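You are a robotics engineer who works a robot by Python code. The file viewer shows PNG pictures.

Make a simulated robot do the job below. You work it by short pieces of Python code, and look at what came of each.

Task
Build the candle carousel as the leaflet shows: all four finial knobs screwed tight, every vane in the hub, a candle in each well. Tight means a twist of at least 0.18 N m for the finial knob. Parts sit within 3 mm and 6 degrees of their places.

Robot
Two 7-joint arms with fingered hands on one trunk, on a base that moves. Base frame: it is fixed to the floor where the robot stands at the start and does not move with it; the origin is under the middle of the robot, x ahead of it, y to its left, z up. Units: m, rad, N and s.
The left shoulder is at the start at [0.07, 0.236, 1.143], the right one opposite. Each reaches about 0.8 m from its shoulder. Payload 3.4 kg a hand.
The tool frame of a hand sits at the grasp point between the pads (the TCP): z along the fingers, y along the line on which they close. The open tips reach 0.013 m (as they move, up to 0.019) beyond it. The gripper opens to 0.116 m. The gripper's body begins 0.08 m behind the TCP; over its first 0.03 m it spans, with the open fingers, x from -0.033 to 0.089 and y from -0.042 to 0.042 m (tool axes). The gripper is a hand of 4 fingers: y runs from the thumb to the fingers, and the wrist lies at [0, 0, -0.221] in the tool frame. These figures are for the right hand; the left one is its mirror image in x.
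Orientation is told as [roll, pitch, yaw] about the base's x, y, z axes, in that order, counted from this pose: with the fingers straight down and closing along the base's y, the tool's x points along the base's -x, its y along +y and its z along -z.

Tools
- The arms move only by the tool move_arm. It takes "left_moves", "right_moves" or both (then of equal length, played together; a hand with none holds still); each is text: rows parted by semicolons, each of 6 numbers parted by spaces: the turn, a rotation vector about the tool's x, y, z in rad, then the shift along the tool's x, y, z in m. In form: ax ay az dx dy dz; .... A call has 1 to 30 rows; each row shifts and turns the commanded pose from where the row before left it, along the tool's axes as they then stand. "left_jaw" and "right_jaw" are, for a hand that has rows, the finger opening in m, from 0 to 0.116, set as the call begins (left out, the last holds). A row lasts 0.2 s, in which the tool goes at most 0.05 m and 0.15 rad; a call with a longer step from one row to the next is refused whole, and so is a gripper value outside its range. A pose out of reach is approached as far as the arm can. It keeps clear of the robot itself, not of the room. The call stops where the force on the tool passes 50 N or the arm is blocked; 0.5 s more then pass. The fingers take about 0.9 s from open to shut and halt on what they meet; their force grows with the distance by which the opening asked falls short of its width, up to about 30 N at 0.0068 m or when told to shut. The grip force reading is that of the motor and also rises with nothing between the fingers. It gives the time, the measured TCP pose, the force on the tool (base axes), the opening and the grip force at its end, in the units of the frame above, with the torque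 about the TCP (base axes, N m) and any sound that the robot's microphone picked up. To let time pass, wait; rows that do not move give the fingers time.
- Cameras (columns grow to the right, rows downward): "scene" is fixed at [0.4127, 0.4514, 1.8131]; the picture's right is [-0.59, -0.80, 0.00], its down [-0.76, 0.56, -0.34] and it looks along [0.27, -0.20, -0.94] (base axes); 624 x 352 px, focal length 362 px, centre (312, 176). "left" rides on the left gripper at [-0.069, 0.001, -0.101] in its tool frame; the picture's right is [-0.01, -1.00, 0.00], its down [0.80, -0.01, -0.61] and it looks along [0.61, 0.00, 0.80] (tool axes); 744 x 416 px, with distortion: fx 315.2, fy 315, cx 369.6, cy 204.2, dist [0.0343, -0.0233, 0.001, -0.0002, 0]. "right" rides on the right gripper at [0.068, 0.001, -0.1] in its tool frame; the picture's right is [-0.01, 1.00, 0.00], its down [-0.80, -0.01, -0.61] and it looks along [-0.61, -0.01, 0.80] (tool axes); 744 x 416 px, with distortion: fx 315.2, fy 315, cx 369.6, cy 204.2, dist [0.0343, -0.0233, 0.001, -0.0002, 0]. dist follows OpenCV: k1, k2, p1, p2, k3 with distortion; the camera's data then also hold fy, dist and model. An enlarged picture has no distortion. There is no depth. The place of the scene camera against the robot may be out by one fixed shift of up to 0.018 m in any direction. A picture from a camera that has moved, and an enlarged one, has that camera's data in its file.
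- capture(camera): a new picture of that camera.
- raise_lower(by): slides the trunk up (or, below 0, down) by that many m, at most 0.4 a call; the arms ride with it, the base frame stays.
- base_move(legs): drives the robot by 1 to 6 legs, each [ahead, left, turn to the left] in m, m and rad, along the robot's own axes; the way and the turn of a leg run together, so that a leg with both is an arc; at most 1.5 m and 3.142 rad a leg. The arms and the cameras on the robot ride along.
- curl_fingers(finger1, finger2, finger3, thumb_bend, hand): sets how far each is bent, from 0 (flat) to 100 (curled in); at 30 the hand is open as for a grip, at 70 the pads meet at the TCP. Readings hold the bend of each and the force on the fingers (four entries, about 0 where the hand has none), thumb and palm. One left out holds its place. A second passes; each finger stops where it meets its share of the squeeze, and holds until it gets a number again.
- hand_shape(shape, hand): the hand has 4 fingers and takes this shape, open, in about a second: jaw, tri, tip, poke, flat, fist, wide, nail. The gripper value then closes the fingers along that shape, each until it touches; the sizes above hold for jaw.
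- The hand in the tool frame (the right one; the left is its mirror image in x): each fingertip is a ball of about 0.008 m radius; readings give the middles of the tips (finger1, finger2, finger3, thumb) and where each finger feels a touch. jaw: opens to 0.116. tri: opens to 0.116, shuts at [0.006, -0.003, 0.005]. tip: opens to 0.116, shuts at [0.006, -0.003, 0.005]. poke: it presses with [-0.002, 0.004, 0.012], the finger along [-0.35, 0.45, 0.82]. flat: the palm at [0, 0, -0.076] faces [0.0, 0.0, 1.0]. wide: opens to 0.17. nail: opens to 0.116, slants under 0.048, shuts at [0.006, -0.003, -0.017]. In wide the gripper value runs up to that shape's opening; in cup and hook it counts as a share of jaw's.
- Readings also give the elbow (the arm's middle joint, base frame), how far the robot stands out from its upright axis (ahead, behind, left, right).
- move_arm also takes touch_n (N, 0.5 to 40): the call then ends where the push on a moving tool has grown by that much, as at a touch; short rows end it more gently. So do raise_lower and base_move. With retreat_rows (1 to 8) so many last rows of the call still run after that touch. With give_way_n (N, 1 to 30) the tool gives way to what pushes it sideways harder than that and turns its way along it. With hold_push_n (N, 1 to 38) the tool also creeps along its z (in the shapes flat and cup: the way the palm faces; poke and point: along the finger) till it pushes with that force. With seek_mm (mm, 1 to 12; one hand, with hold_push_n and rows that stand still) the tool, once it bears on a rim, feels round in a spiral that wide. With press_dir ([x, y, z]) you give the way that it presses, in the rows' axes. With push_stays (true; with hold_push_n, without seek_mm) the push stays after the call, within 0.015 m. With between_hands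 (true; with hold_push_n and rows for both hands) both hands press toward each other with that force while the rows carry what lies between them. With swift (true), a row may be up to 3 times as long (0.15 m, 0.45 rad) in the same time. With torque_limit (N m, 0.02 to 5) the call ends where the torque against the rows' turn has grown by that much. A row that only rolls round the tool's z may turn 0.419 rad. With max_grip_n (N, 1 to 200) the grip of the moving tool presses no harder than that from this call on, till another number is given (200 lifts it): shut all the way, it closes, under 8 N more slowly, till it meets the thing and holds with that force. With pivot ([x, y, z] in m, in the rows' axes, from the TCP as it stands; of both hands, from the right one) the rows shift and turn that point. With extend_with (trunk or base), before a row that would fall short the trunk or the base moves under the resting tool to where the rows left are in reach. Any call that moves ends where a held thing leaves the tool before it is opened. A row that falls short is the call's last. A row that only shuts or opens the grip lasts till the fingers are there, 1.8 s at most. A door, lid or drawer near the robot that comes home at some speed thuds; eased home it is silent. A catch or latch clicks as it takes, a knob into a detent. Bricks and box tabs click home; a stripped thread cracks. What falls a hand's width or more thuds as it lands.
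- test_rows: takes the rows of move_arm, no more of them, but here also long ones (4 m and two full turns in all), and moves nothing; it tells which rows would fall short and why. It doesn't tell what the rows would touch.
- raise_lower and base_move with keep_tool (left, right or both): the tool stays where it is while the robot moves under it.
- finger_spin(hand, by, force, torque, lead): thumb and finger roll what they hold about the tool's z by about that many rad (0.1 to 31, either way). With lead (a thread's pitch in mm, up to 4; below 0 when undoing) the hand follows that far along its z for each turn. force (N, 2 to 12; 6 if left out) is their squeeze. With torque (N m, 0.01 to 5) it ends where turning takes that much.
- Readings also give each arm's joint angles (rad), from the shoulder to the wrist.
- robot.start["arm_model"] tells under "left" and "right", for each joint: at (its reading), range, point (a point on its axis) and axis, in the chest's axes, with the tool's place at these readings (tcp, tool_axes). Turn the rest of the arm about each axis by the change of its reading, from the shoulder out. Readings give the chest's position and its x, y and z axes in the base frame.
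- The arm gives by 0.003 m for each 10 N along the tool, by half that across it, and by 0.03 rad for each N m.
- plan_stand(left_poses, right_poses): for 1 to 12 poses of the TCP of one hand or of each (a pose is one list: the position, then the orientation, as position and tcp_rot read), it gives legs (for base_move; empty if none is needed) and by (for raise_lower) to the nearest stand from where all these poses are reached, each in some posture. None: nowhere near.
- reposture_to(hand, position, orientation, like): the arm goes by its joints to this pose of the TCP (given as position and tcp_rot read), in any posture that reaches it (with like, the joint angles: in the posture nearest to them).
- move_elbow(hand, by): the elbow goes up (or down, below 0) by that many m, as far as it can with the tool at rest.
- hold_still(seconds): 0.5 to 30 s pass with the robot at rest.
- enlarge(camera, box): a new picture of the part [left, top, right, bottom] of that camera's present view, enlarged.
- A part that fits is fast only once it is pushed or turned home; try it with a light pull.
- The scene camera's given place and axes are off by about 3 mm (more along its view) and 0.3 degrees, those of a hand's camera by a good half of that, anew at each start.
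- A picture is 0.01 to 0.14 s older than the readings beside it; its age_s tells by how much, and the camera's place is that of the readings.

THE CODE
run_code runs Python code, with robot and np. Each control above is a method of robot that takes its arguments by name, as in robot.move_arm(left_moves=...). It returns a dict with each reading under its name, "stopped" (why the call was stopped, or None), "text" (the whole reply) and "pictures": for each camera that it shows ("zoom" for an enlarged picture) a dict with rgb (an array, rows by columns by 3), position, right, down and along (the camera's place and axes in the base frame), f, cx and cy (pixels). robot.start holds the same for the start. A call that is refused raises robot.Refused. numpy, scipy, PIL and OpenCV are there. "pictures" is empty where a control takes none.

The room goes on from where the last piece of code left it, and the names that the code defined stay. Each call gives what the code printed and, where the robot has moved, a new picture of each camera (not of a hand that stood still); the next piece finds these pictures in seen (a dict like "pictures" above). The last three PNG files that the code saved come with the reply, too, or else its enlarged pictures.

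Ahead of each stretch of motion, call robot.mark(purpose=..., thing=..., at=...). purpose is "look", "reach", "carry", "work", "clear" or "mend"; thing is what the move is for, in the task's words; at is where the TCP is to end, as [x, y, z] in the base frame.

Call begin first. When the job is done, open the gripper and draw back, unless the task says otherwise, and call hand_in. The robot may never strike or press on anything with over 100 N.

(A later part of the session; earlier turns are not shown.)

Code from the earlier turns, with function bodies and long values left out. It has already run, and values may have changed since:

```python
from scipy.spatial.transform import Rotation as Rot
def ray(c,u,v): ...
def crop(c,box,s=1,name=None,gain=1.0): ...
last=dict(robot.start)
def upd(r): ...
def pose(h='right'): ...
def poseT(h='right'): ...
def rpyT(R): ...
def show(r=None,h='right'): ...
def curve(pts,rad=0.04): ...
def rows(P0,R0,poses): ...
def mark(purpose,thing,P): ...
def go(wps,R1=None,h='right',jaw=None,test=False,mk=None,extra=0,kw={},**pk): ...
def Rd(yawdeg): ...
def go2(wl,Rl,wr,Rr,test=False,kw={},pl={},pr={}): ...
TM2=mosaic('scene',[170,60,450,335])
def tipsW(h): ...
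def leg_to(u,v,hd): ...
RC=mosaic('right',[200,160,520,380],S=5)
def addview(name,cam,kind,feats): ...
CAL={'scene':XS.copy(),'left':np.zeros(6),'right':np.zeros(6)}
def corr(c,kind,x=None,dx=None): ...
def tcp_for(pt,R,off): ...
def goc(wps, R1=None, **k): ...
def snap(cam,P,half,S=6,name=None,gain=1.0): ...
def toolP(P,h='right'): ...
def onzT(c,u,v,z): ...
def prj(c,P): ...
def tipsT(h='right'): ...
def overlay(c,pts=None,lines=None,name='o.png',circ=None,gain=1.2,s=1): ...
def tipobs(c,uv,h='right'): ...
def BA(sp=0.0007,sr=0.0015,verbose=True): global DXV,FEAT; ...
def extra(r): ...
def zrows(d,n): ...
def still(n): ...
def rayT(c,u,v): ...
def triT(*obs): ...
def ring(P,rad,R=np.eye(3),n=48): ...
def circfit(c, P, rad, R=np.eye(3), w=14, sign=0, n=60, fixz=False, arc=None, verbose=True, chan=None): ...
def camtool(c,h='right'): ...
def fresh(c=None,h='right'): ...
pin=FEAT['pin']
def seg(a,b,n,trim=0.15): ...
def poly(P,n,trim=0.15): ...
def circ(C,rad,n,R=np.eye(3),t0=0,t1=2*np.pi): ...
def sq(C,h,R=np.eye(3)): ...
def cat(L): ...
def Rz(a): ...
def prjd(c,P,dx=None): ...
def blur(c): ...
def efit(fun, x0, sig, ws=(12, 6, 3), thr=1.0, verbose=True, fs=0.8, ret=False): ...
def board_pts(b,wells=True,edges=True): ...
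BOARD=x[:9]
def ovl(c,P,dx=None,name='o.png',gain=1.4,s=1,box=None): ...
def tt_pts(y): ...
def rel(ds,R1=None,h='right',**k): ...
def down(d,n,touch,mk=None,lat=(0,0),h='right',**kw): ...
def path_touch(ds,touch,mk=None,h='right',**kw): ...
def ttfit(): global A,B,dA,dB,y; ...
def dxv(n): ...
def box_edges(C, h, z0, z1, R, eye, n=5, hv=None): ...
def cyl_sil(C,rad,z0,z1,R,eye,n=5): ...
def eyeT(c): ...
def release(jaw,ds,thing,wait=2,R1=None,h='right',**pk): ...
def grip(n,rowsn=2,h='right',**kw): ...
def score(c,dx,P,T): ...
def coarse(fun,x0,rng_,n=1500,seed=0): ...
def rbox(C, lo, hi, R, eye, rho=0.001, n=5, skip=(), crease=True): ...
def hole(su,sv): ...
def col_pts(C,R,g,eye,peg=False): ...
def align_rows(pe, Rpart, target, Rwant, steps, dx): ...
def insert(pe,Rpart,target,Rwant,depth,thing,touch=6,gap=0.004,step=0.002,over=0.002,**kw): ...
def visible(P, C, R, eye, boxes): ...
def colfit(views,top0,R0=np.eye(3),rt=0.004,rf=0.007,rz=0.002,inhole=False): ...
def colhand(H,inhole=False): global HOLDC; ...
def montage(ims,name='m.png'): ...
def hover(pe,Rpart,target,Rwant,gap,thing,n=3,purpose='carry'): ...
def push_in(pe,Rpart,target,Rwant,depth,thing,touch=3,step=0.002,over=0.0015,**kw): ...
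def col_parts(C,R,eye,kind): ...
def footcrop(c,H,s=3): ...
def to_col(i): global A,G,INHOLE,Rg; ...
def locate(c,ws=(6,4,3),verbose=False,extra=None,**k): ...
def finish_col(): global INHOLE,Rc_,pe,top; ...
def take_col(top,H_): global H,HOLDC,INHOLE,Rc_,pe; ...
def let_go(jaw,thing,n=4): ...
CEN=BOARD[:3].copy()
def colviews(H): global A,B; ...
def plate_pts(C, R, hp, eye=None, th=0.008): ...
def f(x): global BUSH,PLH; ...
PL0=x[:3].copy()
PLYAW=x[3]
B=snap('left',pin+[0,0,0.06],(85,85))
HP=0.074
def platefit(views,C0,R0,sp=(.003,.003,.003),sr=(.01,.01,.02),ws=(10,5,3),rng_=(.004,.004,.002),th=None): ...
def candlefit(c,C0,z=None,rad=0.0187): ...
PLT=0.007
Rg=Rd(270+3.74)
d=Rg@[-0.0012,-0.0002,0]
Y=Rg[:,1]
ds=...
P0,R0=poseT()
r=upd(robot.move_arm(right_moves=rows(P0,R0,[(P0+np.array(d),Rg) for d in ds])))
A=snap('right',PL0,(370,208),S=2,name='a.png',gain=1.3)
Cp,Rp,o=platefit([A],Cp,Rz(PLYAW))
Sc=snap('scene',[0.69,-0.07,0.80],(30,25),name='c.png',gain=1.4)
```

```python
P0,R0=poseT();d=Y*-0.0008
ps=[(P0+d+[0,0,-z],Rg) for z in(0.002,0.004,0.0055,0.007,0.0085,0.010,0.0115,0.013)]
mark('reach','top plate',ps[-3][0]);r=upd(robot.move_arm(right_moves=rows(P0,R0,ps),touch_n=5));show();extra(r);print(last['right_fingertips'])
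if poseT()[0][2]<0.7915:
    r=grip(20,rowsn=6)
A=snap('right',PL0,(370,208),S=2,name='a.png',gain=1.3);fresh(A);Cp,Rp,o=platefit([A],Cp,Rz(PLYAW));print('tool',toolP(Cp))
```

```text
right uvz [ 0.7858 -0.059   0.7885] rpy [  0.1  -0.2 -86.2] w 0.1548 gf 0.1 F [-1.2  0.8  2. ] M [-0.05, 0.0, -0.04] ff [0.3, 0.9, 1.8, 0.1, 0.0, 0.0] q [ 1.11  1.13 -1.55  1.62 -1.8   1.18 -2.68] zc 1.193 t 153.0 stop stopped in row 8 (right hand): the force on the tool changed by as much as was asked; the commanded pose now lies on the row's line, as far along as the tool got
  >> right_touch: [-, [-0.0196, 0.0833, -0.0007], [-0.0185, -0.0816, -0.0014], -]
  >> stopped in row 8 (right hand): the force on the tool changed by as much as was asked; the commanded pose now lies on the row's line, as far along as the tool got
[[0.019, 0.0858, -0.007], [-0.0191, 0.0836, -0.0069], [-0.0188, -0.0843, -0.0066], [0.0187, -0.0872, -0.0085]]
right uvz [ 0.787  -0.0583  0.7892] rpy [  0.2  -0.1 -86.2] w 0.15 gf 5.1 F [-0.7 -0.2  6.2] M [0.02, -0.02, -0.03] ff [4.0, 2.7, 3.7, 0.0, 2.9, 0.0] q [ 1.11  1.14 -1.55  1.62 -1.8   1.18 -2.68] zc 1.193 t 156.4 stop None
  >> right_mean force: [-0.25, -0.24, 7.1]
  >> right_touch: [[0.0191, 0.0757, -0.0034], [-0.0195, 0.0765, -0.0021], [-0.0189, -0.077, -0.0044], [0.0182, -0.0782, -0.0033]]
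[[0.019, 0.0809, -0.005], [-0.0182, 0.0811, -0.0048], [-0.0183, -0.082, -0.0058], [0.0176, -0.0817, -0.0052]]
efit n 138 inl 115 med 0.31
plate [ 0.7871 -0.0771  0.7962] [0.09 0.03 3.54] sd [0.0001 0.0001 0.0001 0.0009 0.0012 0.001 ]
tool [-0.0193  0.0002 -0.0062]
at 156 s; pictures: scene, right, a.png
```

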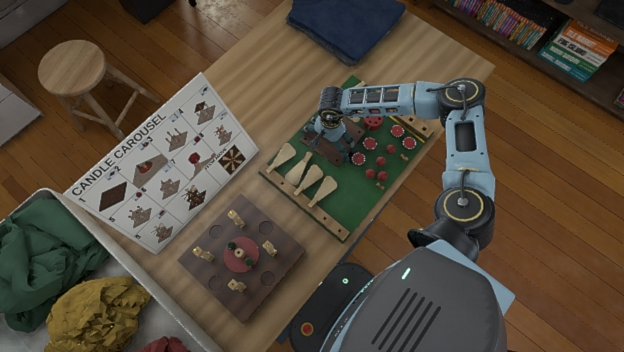

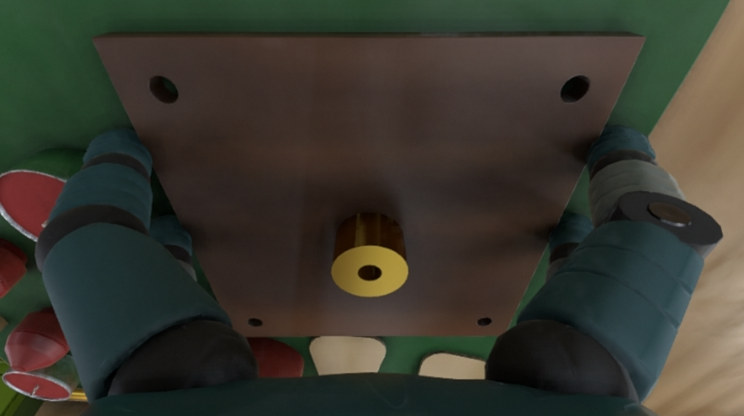

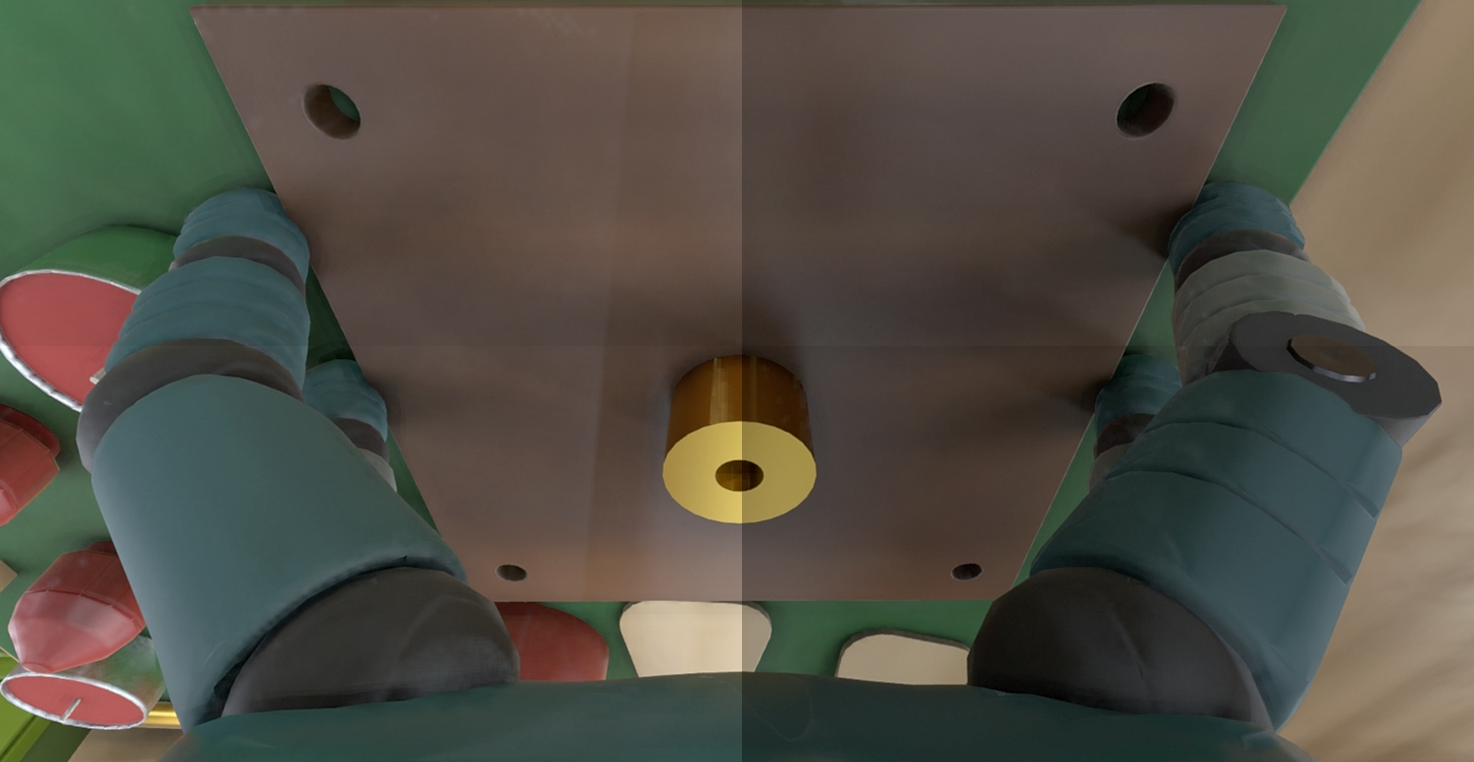

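```python
mark('carry','top plate',poseT()[0]+[0,0,0.006])
r=upd(robot.move_arm(right_moves=zrows(-0.004,2)+'; '+still(3)+'; '+zrows(-0.006,3)+'; '+still(2),right_jaw=0.0,max_grip_n=25));show();extra(r);print(last['right_fingertips'])
A=snap('right',PL0,(370,208),S=2,gain=1.3);fresh(A);P0,R0=poseT();Cp,Rp,o=platefit([A],P0+R0@[-0.0193,0,-0.006],Rz(PLYAW));print('tool',toolP(Cp))
```

```text
right uvz [ 0.7854 -0.0567  0.7972] rpy [  0.1  -0.1 -86.2] w 0.142 gf 5.2 F [1.3 0.3 2.7] M [0.03, -0.03, -0.03] ff [1.8, 0.8, 1.6, 0.1, 0.3, 0.1] q [ 1.12  1.15 -1.54  1.64 -1.8   1.2  -2.68] zc 1.1927 t 158.4 stop None
  >> right_mean force: [-0.09, 0.4, 2.09]
  >> right_touch: [[0.0194, 0.0747, 0.0017], [-0.0189, 0.0729, 0.0026], [-0.0193, -0.0747, 0.0026], [0.0195, -0.074, 0.0006]]
[[0.0193, 0.0787, -0.0023], [-0.0189, 0.0778, -0.0025], [-0.0191, -0.0791, -0.0033], [0.0192, -0.0795, -0.0048]]
efit n 94 inl 54 med 0.72
plate [ 0.791  -0.0763  0.8018] [-0.2  -0.47  3.72] sd [0.0001 0.0001 0.0001 0.0017 0.0026 0.0012]
tool [-0.0186  0.0036 -0.0035]
at 158 s; pictures: scene, right, 838_zoom.png, 839_zoom.png, 840_zoom.png
```

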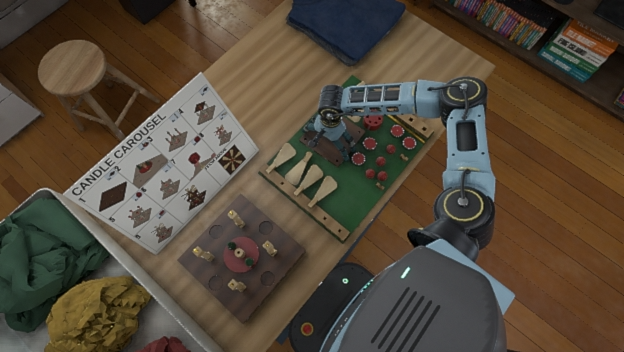

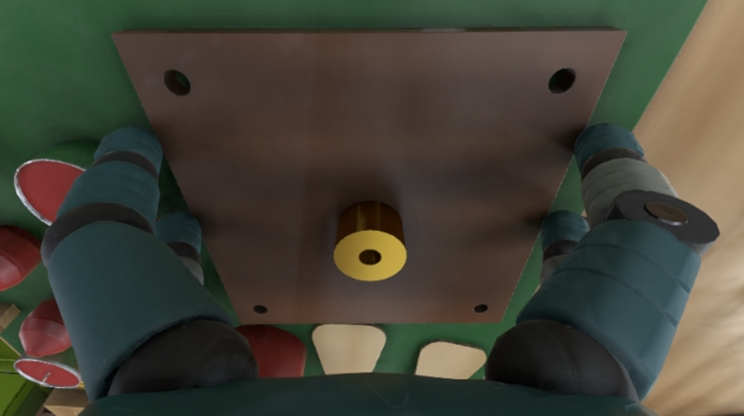

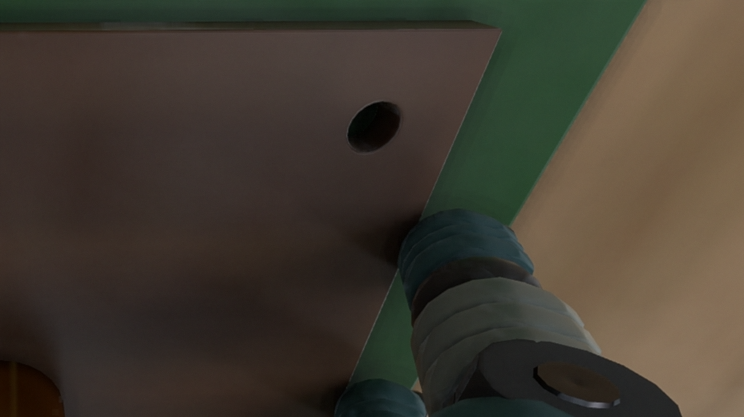

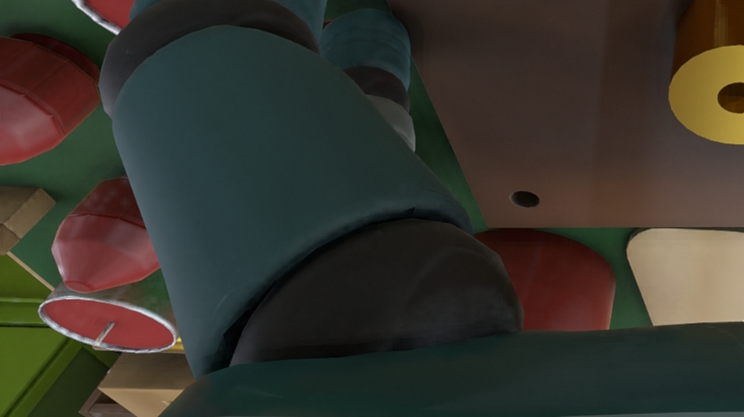

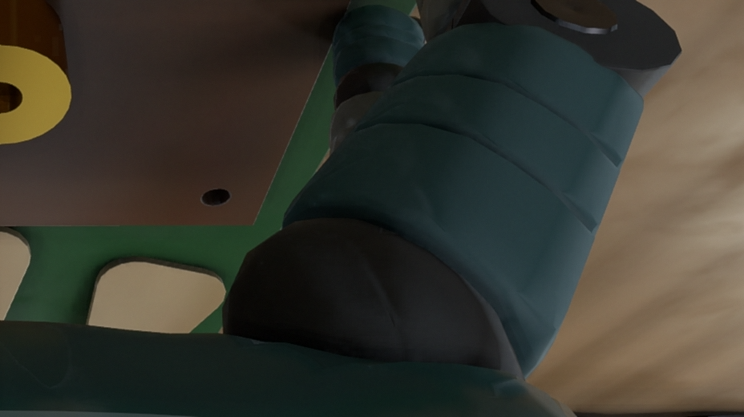

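```python
P0,R0=poseT();Cp,Rp,o=platefit([A],np.array([0.7866,-0.078,0.7963]),Rz(PLYAW));print('tool',toolP(Cp))
Rg=Rd(270+3.6)
r=goc([P0+[0,0,0.015],[Cp[0],Cp[1],0.85]],Rg,rad=0.01,vmax=0.025,mk=('mend','top plate'))
r=upd(robot.hand_shape(shape='tip',hand='right'))
r=goc([[Cp[0],Cp[1],Cp[2]+0.02]],Rg,jaw=0.03,vmax=0.008,mk=('mend','top plate'));print(last['right_fingertips'])
A=snap('right',PL0,(370,208),S=2,name='a.png',gain=1.3);fresh(A);Cp,Rp,o=platefit([A],Cp,Rz(PLYAW));print('tool',toolP(Cp))
```

```text
efit n 163 inl 140 med 0.31
plate [ 0.7878 -0.0774  0.7966] [-0.1   0.02  3.65] sd [0.0001 0.     0.0001 0.001  0.0012 0.0008]
tool [-0.0194  0.0003  0.0017]
right uvz [ 0.785  -0.0604  0.8127] rpy [  0.1  -0.1 -86.2] w 0.109 gf 10.1 F [ 0.3  0.3 -0.7] M [0.01, 0.01, -0.01] ff [0.0, 0.0, 0.1, 0.0, 0.0, 0.0] q [ 1.14  1.17 -1.52  1.67 -1.78  1.24 -2.68] zc 1.1933 t 159.4 stop stopped in row 3 (right hand): the held thing left the tool; the commanded pose is now the measured one
  >> stopped in row 3 (right hand): the held thing left the tool; the commanded pose is now the measured one
right uvz [ 0.7878 -0.0774  0.815 ] rpy [  0.2  -0.1 -86.3] w 0.0503 gf 0.1 F [-0.   0.7 -0.2] M [-0.02, -0.02, 0.0] ff [0.0, 0.0, 0.0, 0.0, 0.0, 0.0] q [ 1.14  1.19 -1.51  1.64 -1.76  1.24 -2.74] zc 1.1927 t 161.5 stop None
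[[0.0186, 0.0346, 0.0054], [-0.0198, 0.0348, 0.0052], [-0.0191, -0.0351, 0.0053], [0.0188, -0.0315, 0.0049]]
efit n 122 inl 88 med 0.4
plate [ 0.7875 -0.0783  0.7972] [ 0.04 -0.01  3.63] sd [0.0001 0.0001 0.0001 0.0014 0.0017 0.0015]
tool [ 0.0006 -0.0006  0.02  ]
at 162 s; pictures: scene, right, a.png
```

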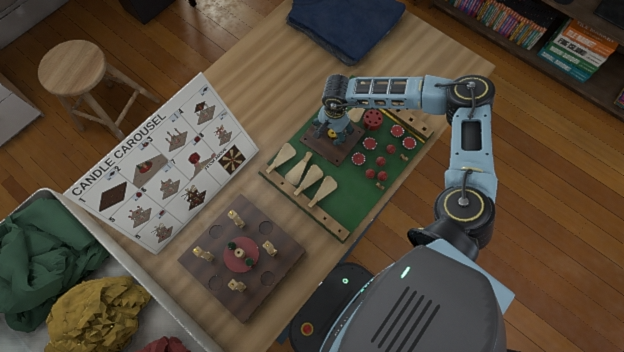

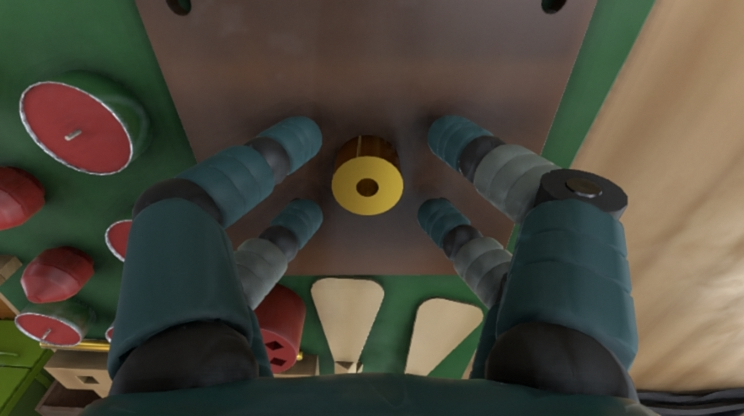

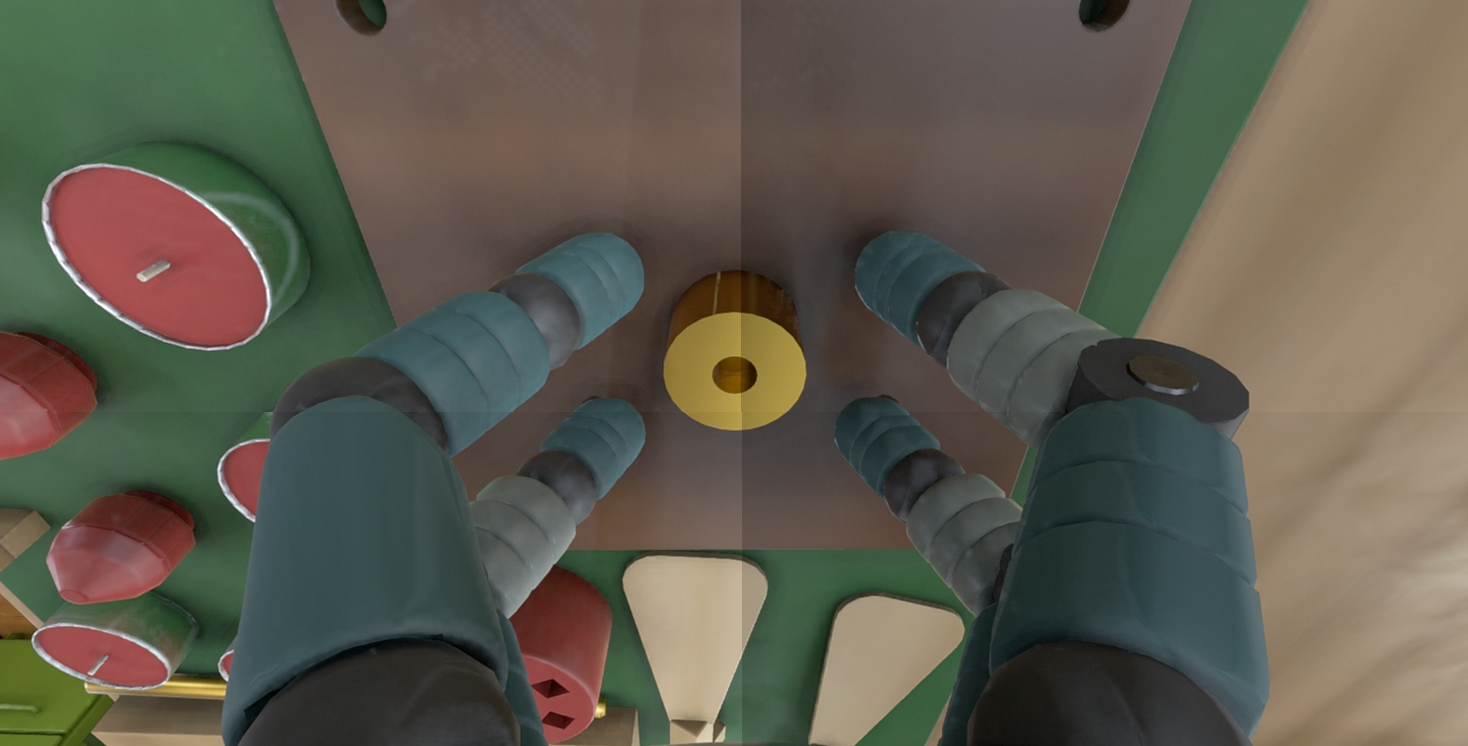

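```python
P0,R0=poseT();d=R0@(toolP(Cp)-[0,0,0.0148])
r=rel([d],vmax=0.003,mk=('reach','top plate'))
r=grip(7,rowsn=8)
def platelook(box=(300,200)):
    global A,Cp,Rp
    P0,R0=poseT();A=snap('right',P0+R0@[0,0,0.015],box,S=2);fresh(A);P0,R0=poseT()
    Cp,Rp,o=platefit([A],P0+R0@HOLDP,R0@HOLDR);print('tool',toolP(Cp),np.degrees(Rot.from_matrix(R0.T@Rp@HOLDR.T).as_rotvec()).round(2));montage([ovl(A,o[0][2],None,None)])
HOLDP=np.array([0,0,0.0148]);HOLDR=Rd(270).T
platelook()
```

```text
right uvz [ 0.7889 -0.0766  0.8101] rpy [  0.1  -0.1 -86.3] w 0.0296 gf 0.0 F [ 0.5 -0.2 -0.2] M [0.01, 0.01, 0.01] ff [0.0, 0.0, 0.0, 0.0, 0.0, 0.0] q [ 1.13  1.19 -1.51  1.64 -1.77  1.23 -2.73] zc 1.1927 t 162.8 stop None
right uvz [ 0.7889 -0.0766  0.8101] rpy [  0.1  -0.1 -86.3] w 0.0001 gf 5.1 F [ 0.3 -0.1 -0.4] M [0.03, 0.02, 0.02] ff [5.4, 4.8, 5.2, 0.0, 4.9, 0.1] q [ 1.13  1.19 -1.51  1.64 -1.77  1.23 -2.73] zc 1.1927 t 165.6 stop None
  >> right_mean force: [0.24, -0.2, 0.06]
  >> right_touch: [[0.0126, 0.0019, 0.0044], [-0.013, 0.0009, 0.0045], [-0.0128, -0.002, 0.0034], [0.014, -0.0008, 0.0037]]
[[0.019, 0.0045, 0.0037], [-0.0191, 0.0043, 0.0044], [-0.0196, -0.0033, 0.0033], [0.0197, -0.0023, 0.0037]]
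efit n 89 inl 58 med 0.49
plate [ 0.7879 -0.077   0.7957] [0.02 0.   3.39] sd [0.0001 0.0001 0.0001 0.0018 0.002  0.0015]
tool [0.0016 0.0005 0.015 ] [0.09 0.19 0.45]
at 166 s; pictures: scene, right, m.png
```

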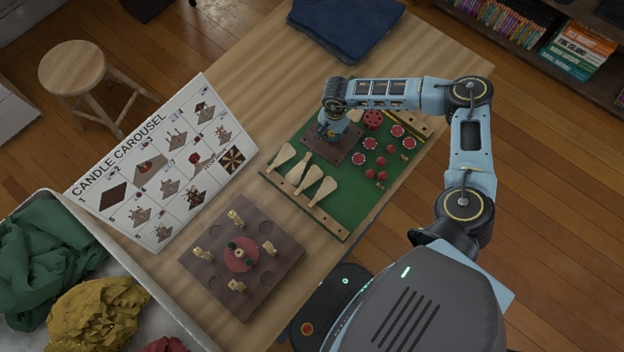

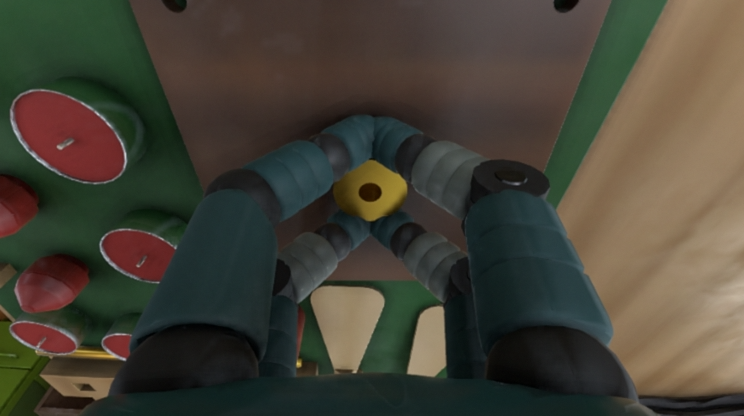

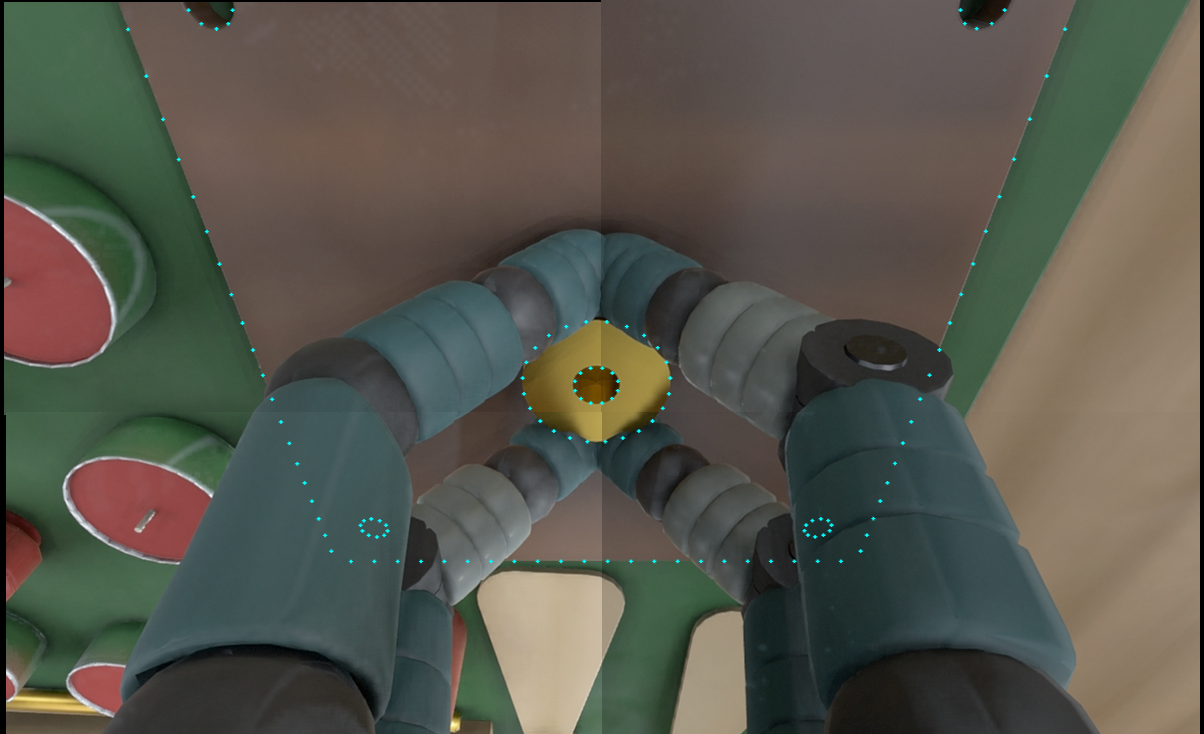

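```python
HOLDP=toolP(Cp)
mark('carry','top plate',poseT()[0]+[0,0,0.012])
r=upd(robot.move_arm(right_moves=zrows(-0.012,4)+'; '+still(3)));show();extra(r);print(last['right_fingertips'])
platelook()
```

```text
right uvz [ 0.7877 -0.0755  0.8216] rpy [  0.1  -0.1 -86.3] w 0.0001 gf 7.2 F [-0.3  0.5 -0.9] M [-0.02, 0.0, 0.02] ff [5.8, 5.3, 5.7, 0.0, 5.1, 0.0] q [ 1.15  1.2  -1.5   1.66 -1.76  1.26 -2.73] zc 1.1927 t 167.0 stop None
  >> right_mean force: [-0.23, -0.21, -1.35]
  >> right_touch: [[0.0134, 0.0025, 0.0045], [-0.013, 0.0008, 0.0038], [-0.013, -0.0022, 0.0039], [0.0142, -0.0015, 0.0046]]
[[0.019, 0.0045, 0.0037], [-0.0186, 0.0027, 0.0035], [-0.0196, -0.0033, 0.0033], [0.0197, -0.0023, 0.0037]]
efit n 89 inl 57 med 0.6
plate [ 0.7892 -0.0751  0.8095] [-0.23 -0.08  3.26] sd [0.0001 0.0001 0.0001 0.0019 0.0022 0.0018]
tool [0.0015 0.0004 0.0151] [-0.07 -0.09  0.55]
at 167 s; pictures: scene, right, m.png
```

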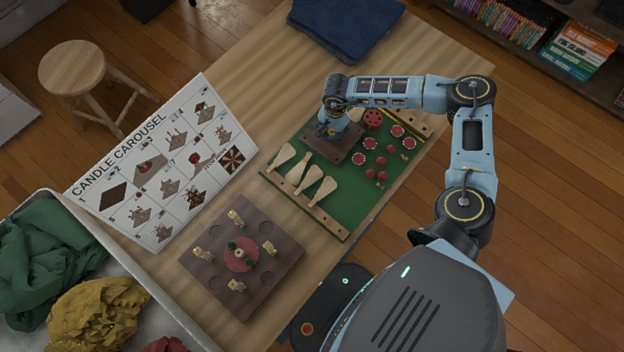

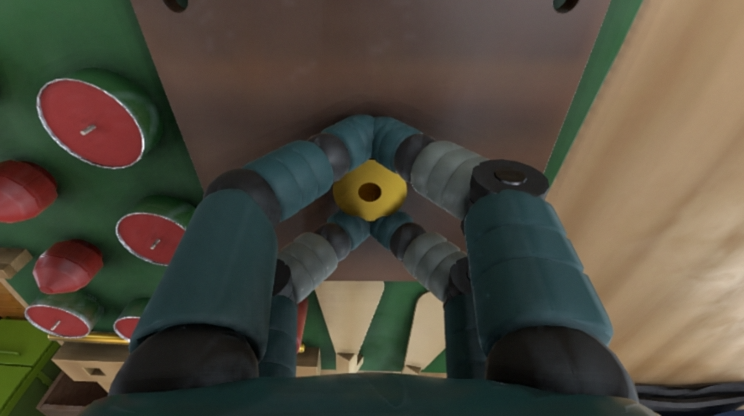

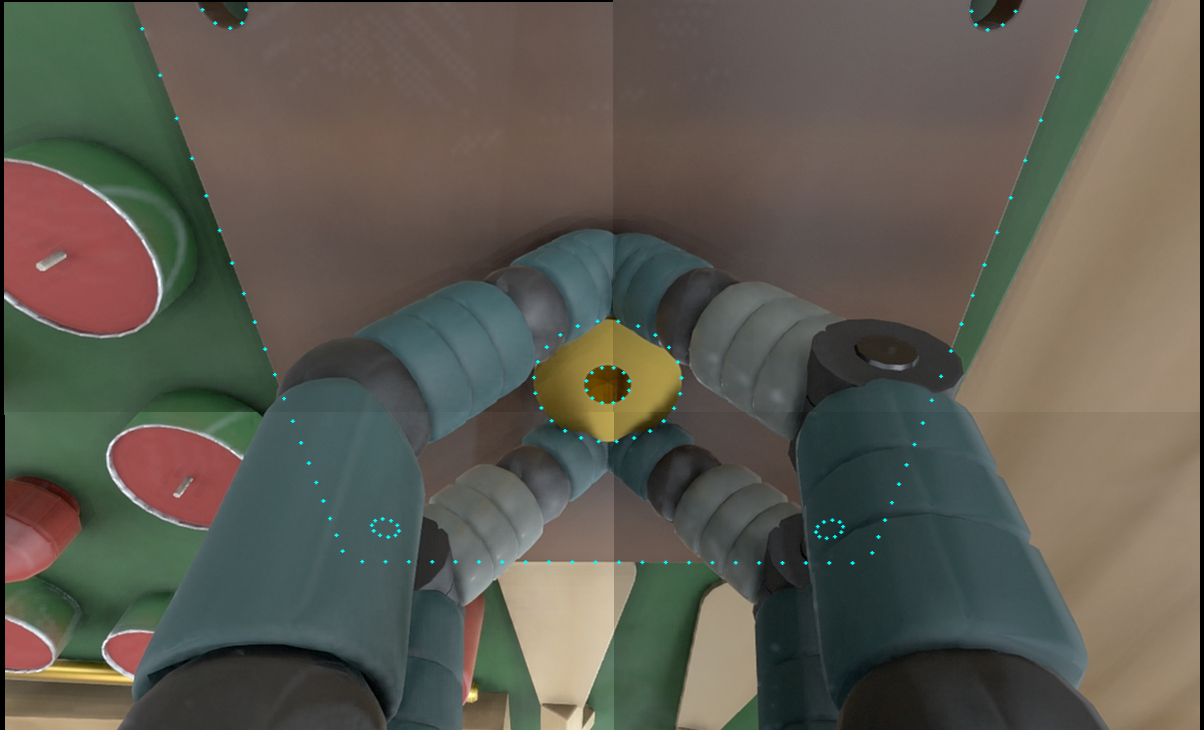

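```python
CAL['right']=CAL['right']+[-0.001,0,0,0,0,0]
_goc=goc
def goc(*a,**k):
    r=_goc(*a,**k)
    if r['stopped'] and 'touch_n' not in k.get('kw',{}): raise RuntimeError('stopped: '+r['stopped'])
    return r
HOLDP=np.array([0.0005,0.0004,0.015]);P0,R0=poseT();HOLDR=R0.T@Rp
ZST=BOARD[2]+0.14
Rg=Rz(BOARD[3])@HOLDR.T
G=np.array([CEN[0],CEN[1],ZST+0.009+PLT])-Rg@HOLDP
r=goc([[P0[0],P0[1]+0.02,0.93],[0.755,0.18,0.995],[G[0],G[1],0.995],G],Rg,vmax=0.032,rad=[0.07,0.08,0.02],mk=('carry','top plate'))
def plateviews():
    global A,B,Sc,Cp,Rp,HOLDP,HOLDR
    P0,R0=poseT();A=snap('right',P0+R0@[0,0,0.015],(330,200),S=2);fresh(A);P0,R0=poseT()
    B=snap('left',pin+[0,0,0.08],(95,95));locate(B,verbose=True)
    Sc=snap('scene',pin+[0,0,0.03],(70,70));locate(Sc,verbose=True)
    C0=P0+R0@HOLDP;Rr=R0@HOLDR
    def f(x):
        R=Rot.from_rotvec(x[3:6]).as_matrix()@Rr;C=C0+x[:3]
        return [(A,np.r_[x[6:9],x[9:12]],*plate_pts(C,R,HP)),(B,B['dx'],*plate_pts(C,R,HP,eyeT(B),PLT)),(Sc,Sc['dx'],*plate_pts(C,R,HP))]
    x=coarse(lambda y:f(np.r_[y,0,0,0,y,0,0,0])[1:],np.zeros(3),(.004,.004,.003),n=900)
    x,sd=efit(f,np.r_[x,0,0,0,x,0,0,0],[.003]*3+[.02]*3+[.002]*3+[.002]*3,ws=(8,5,3),ret=True)
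    Cp=C0+x[:3];Rp=Rot.from_rotvec(x[3:6]).as_matrix()@Rr;A['dx']=x[6:]
    HOLDP=toolP(Cp-x[6:9]);HOLDR=R0.T@Rp
    print('plate-centre',Cp-[CEN[0],CEN[1],ZST+PLT],'rot',np.degrees(Rot.from_matrix(Rp@Rz(-BOARD[3])).as_rotvec()).round(2),'sd',sd[:6],'hold',HOLDP,'dA',x[6:])
    o=f(x);montage([ovl(c,P,dx,None) for c,dx,P,T in o[1:]])
plateviews()
```

```text
right uvz [0.7475 0.3665 0.971 ] rpy [  0.3  -0.1 -89.7] w 0.0001 gf 7.0 F [ 0.3  0.1 -0.7] M [0.0, 0.01, 0.0] ff [6.3, 5.8, 5.7, 0.0, 5.4, 0.1] q [ 1.48  0.08 -1.47  1.53 -1.67  1.66 -1.7 ] zc 1.1902 t 172.8 stop None
  >> right_touch: [[0.0128, 0.001, 0.0042], [-0.0127, 0.0015, 0.0043], [-0.0118, -0.0022, 0.0044], [0.0139, -0.0013, 0.0034]]
efit n 156 inl 109 med 0.54
efit n 163 inl 100 med 0.66
efit n 365 inl 240 med 0.59
plate-centre [0.0001 0.0011 0.007 ] rot [-0.81 -0.62  0.29] sd [0.0001 0.0001 0.0001 0.001  0.0012 0.001 ] hold [0.0003 0.0004 0.0152] dA [ 0.0005  0.0009  0.0006 -0.0012 -0.0003  0.0001]
at 173 s; pictures: scene, right, m.png
```

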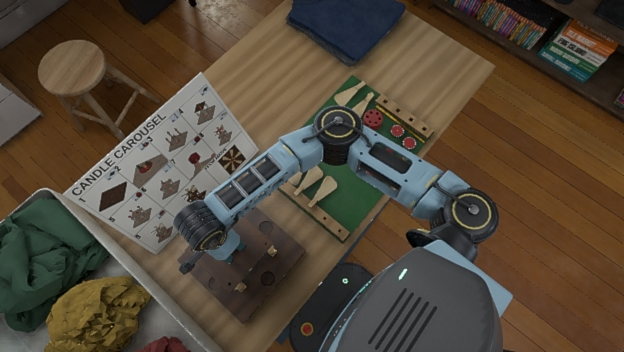

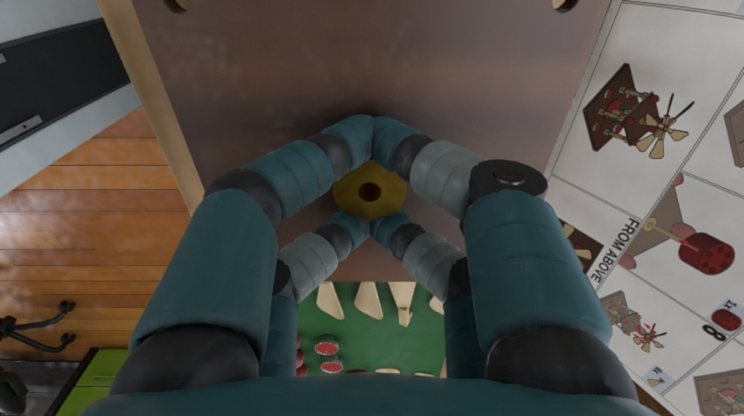

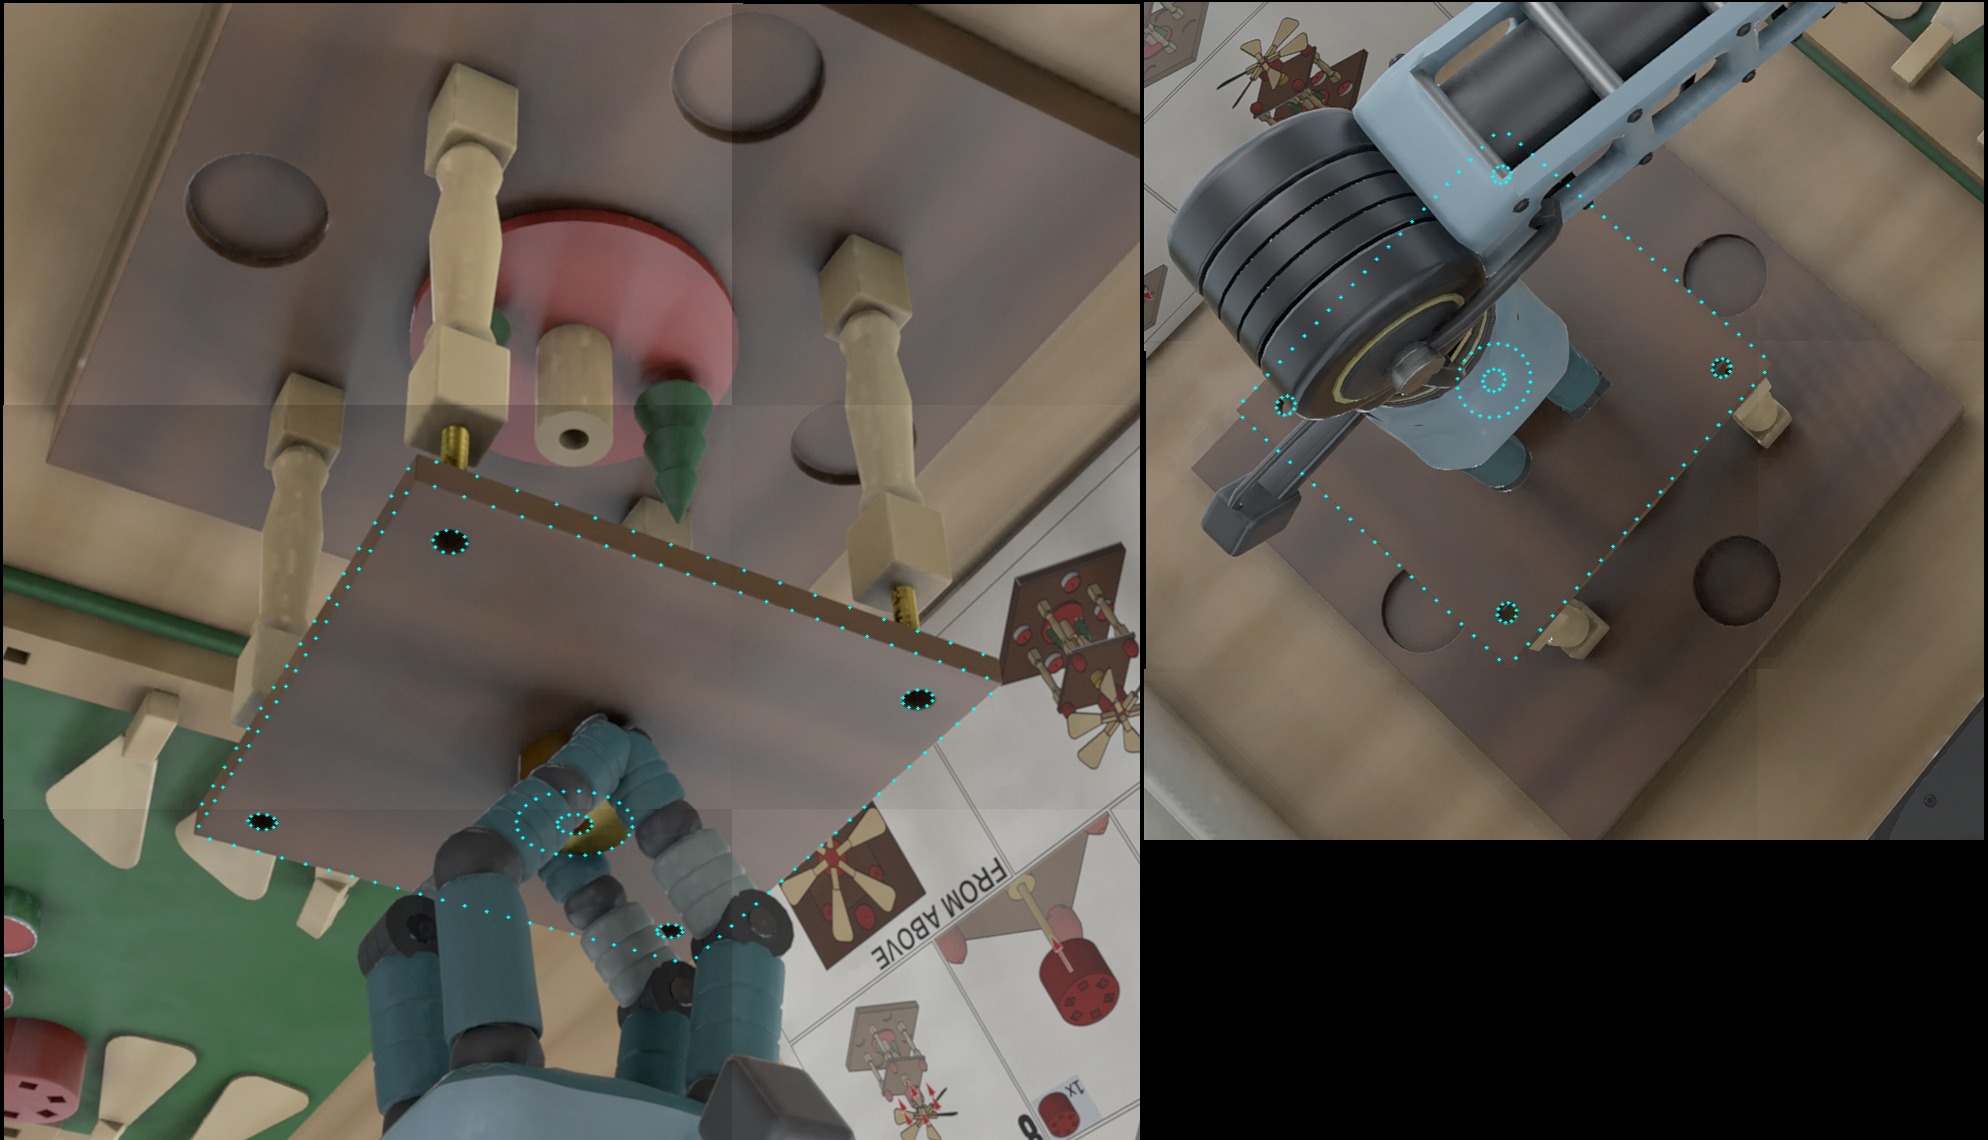

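```python
tgtP=np.array([CEN[0],CEN[1],ZST+PLT])
r=push_in(Cp,Rp,tgtP,Rz(BOARD[3]),0.020,'top plate',touch=3,step=0.0025,over=0.0015)
plateviews()
```

```text
right uvz [0.7482 0.3647 0.9448] rpy [ -0.6   0.7 -90.3] w 0.0001 gf 7.6 F [-0.5  0.1  0.4] M [0.0, -0.01, 0.0] ff [6.6, 6.1, 6.0, 0.1, 5.7, 0.1] q [ 1.43  0.1  -1.5   1.53 -1.7   1.61 -1.71] zc 1.1901 t 176.0 stop stopped in row 12 (right hand): the force on the tool changed by as much as was asked; the commanded pose now lies on the row's line, as far along as the tool got
  >> right_touch: [[0.0127, 0.0006, 0.0036], [-0.0137, 0.0003, 0.0044], [-0.0131, -0.0022, 0.0042], [0.0147, -0.0009, 0.0043]]
  >> stopped in row 12 (right hand): the force on the tool changed by as much as was asked; the commanded pose now lies on the row's line, as far along as the tool got
sunk about 0.0192
efit n 139 inl 100 med 0.49
efit n 171 inl 105 med 0.71
efit n 365 inl 221 med 0.67
plate-centre [ 0.0007 -0.0015 -0.019 ] rot [-0.16 -0.11 -0.06] sd [0.0001 0.0001 0.0001 0.0011 0.0013 0.0011] hold [0.0004 0.0005 0.015 ] dA [-0.0005  0.0005 -0.0006 -0.0013 -0.0008 -0.0002]
at 176 s; pictures: scene, right, m.png
```

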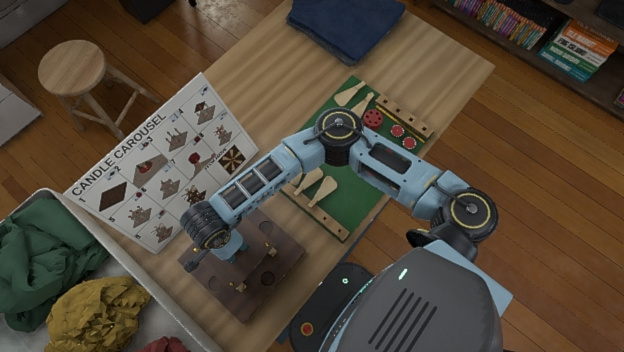

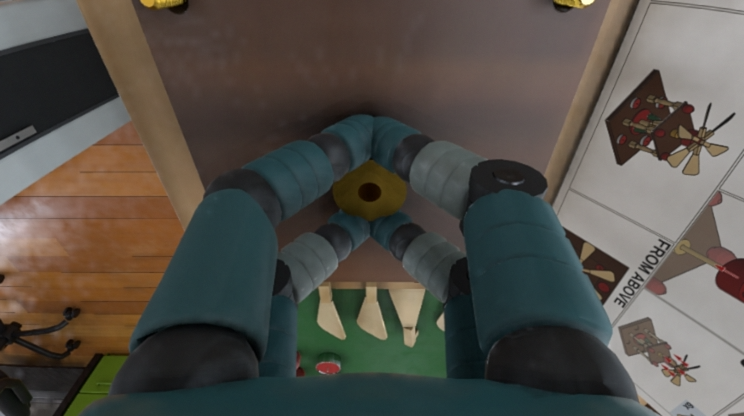

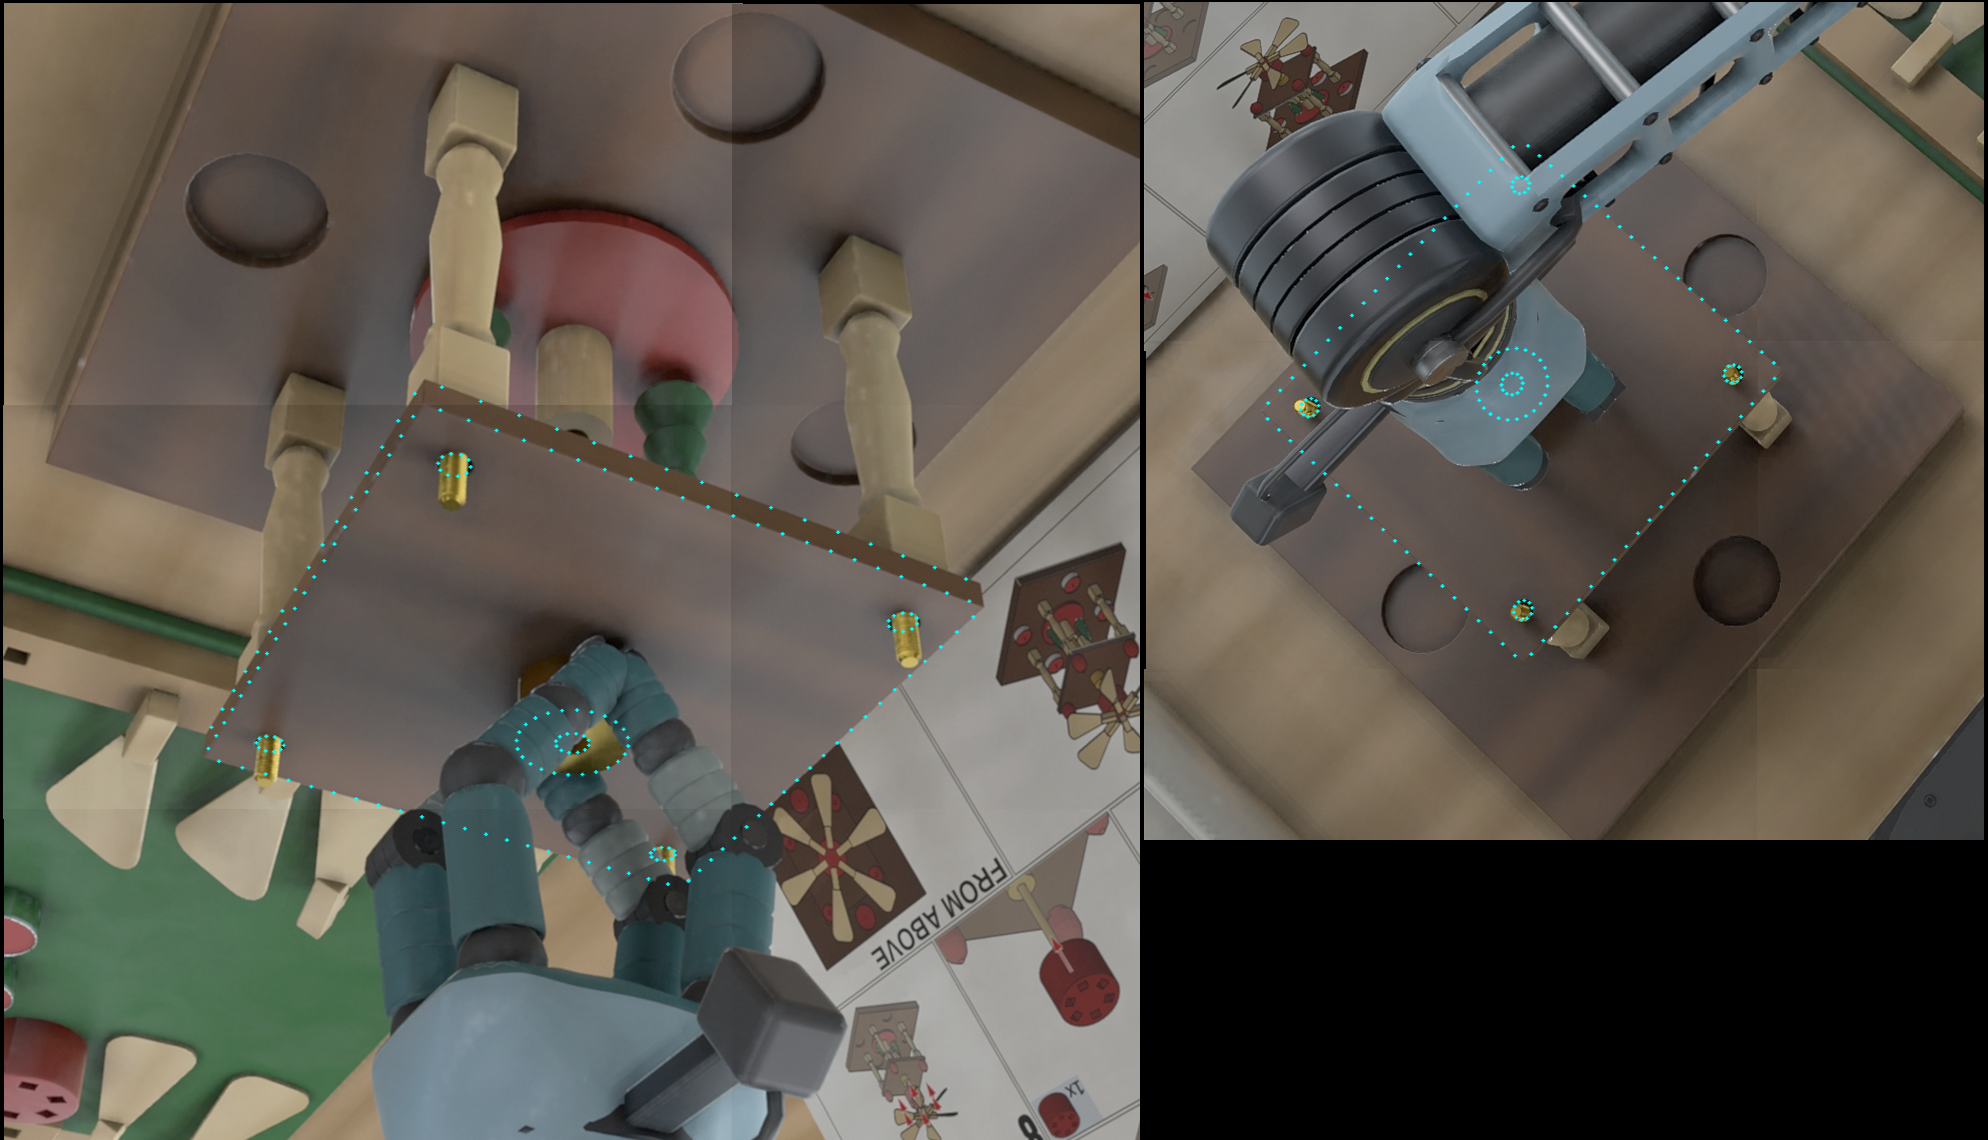

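```python
cR=corr(seen['right'],'right');Pt,Rt=camtool(seen['right'])
def toolx(u,v,x):
    o,d=ray(cR,u,v);o=Rt.T@(o-Pt);d=Rt.T@d;return o+d*(x-o[0])/d[0]
for nm,pts in {'0.116':[(560,140),(560,166),(608,192),(570,350)],'0.042':[(455,140),(483,160),(583,188),(560,360)],'0.012':[(410,140),(440,158),(545,181),(555,360)],'0':[(385,140),(410,155),(510,178),(550,360)]}.items():
    print(nm,[toolx(*p,x) for p,x in zip(pts,(0.019,0.019,0.031,0.019))])
K1=crop(RC,[220,140,620,460],s=3,gain=1.4);K1['kind']='right';K1['dx']=dxv('RC')
K2=crop(TM2,[1150,480,1450,800],s=3,gain=1.4);K2['kind']='scene'
montage([K1['rgb'],K2['rgb']])
```

```text
0.116 [array([0.019 , 0.0679, 0.0028]), array([ 0.019 ,  0.0594, -0.0151]), array([ 0.031 ,  0.0504, -0.0461]), array([ 0.019 ,  0.0332, -0.0736])]
0.042 [array([0.019 , 0.0311, 0.0036]), array([ 0.019,  0.037, -0.011]), array([ 0.031 ,  0.0461, -0.0445]), array([ 0.019 ,  0.0309, -0.0753])]
0.012 [array([0.019 , 0.015 , 0.0039]), array([ 0.019 ,  0.0234, -0.0095]), array([ 0.031 ,  0.0393, -0.0417]), array([ 0.019 ,  0.0301, -0.0753])]
0 [array([0.019 , 0.006 , 0.0041]), array([ 0.019 ,  0.0139, -0.0073]), array([ 0.031 ,  0.0321, -0.0404]), array([ 0.019 ,  0.0293, -0.0753])]
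at 176 s; pictures: none, as the robot has not moved
```

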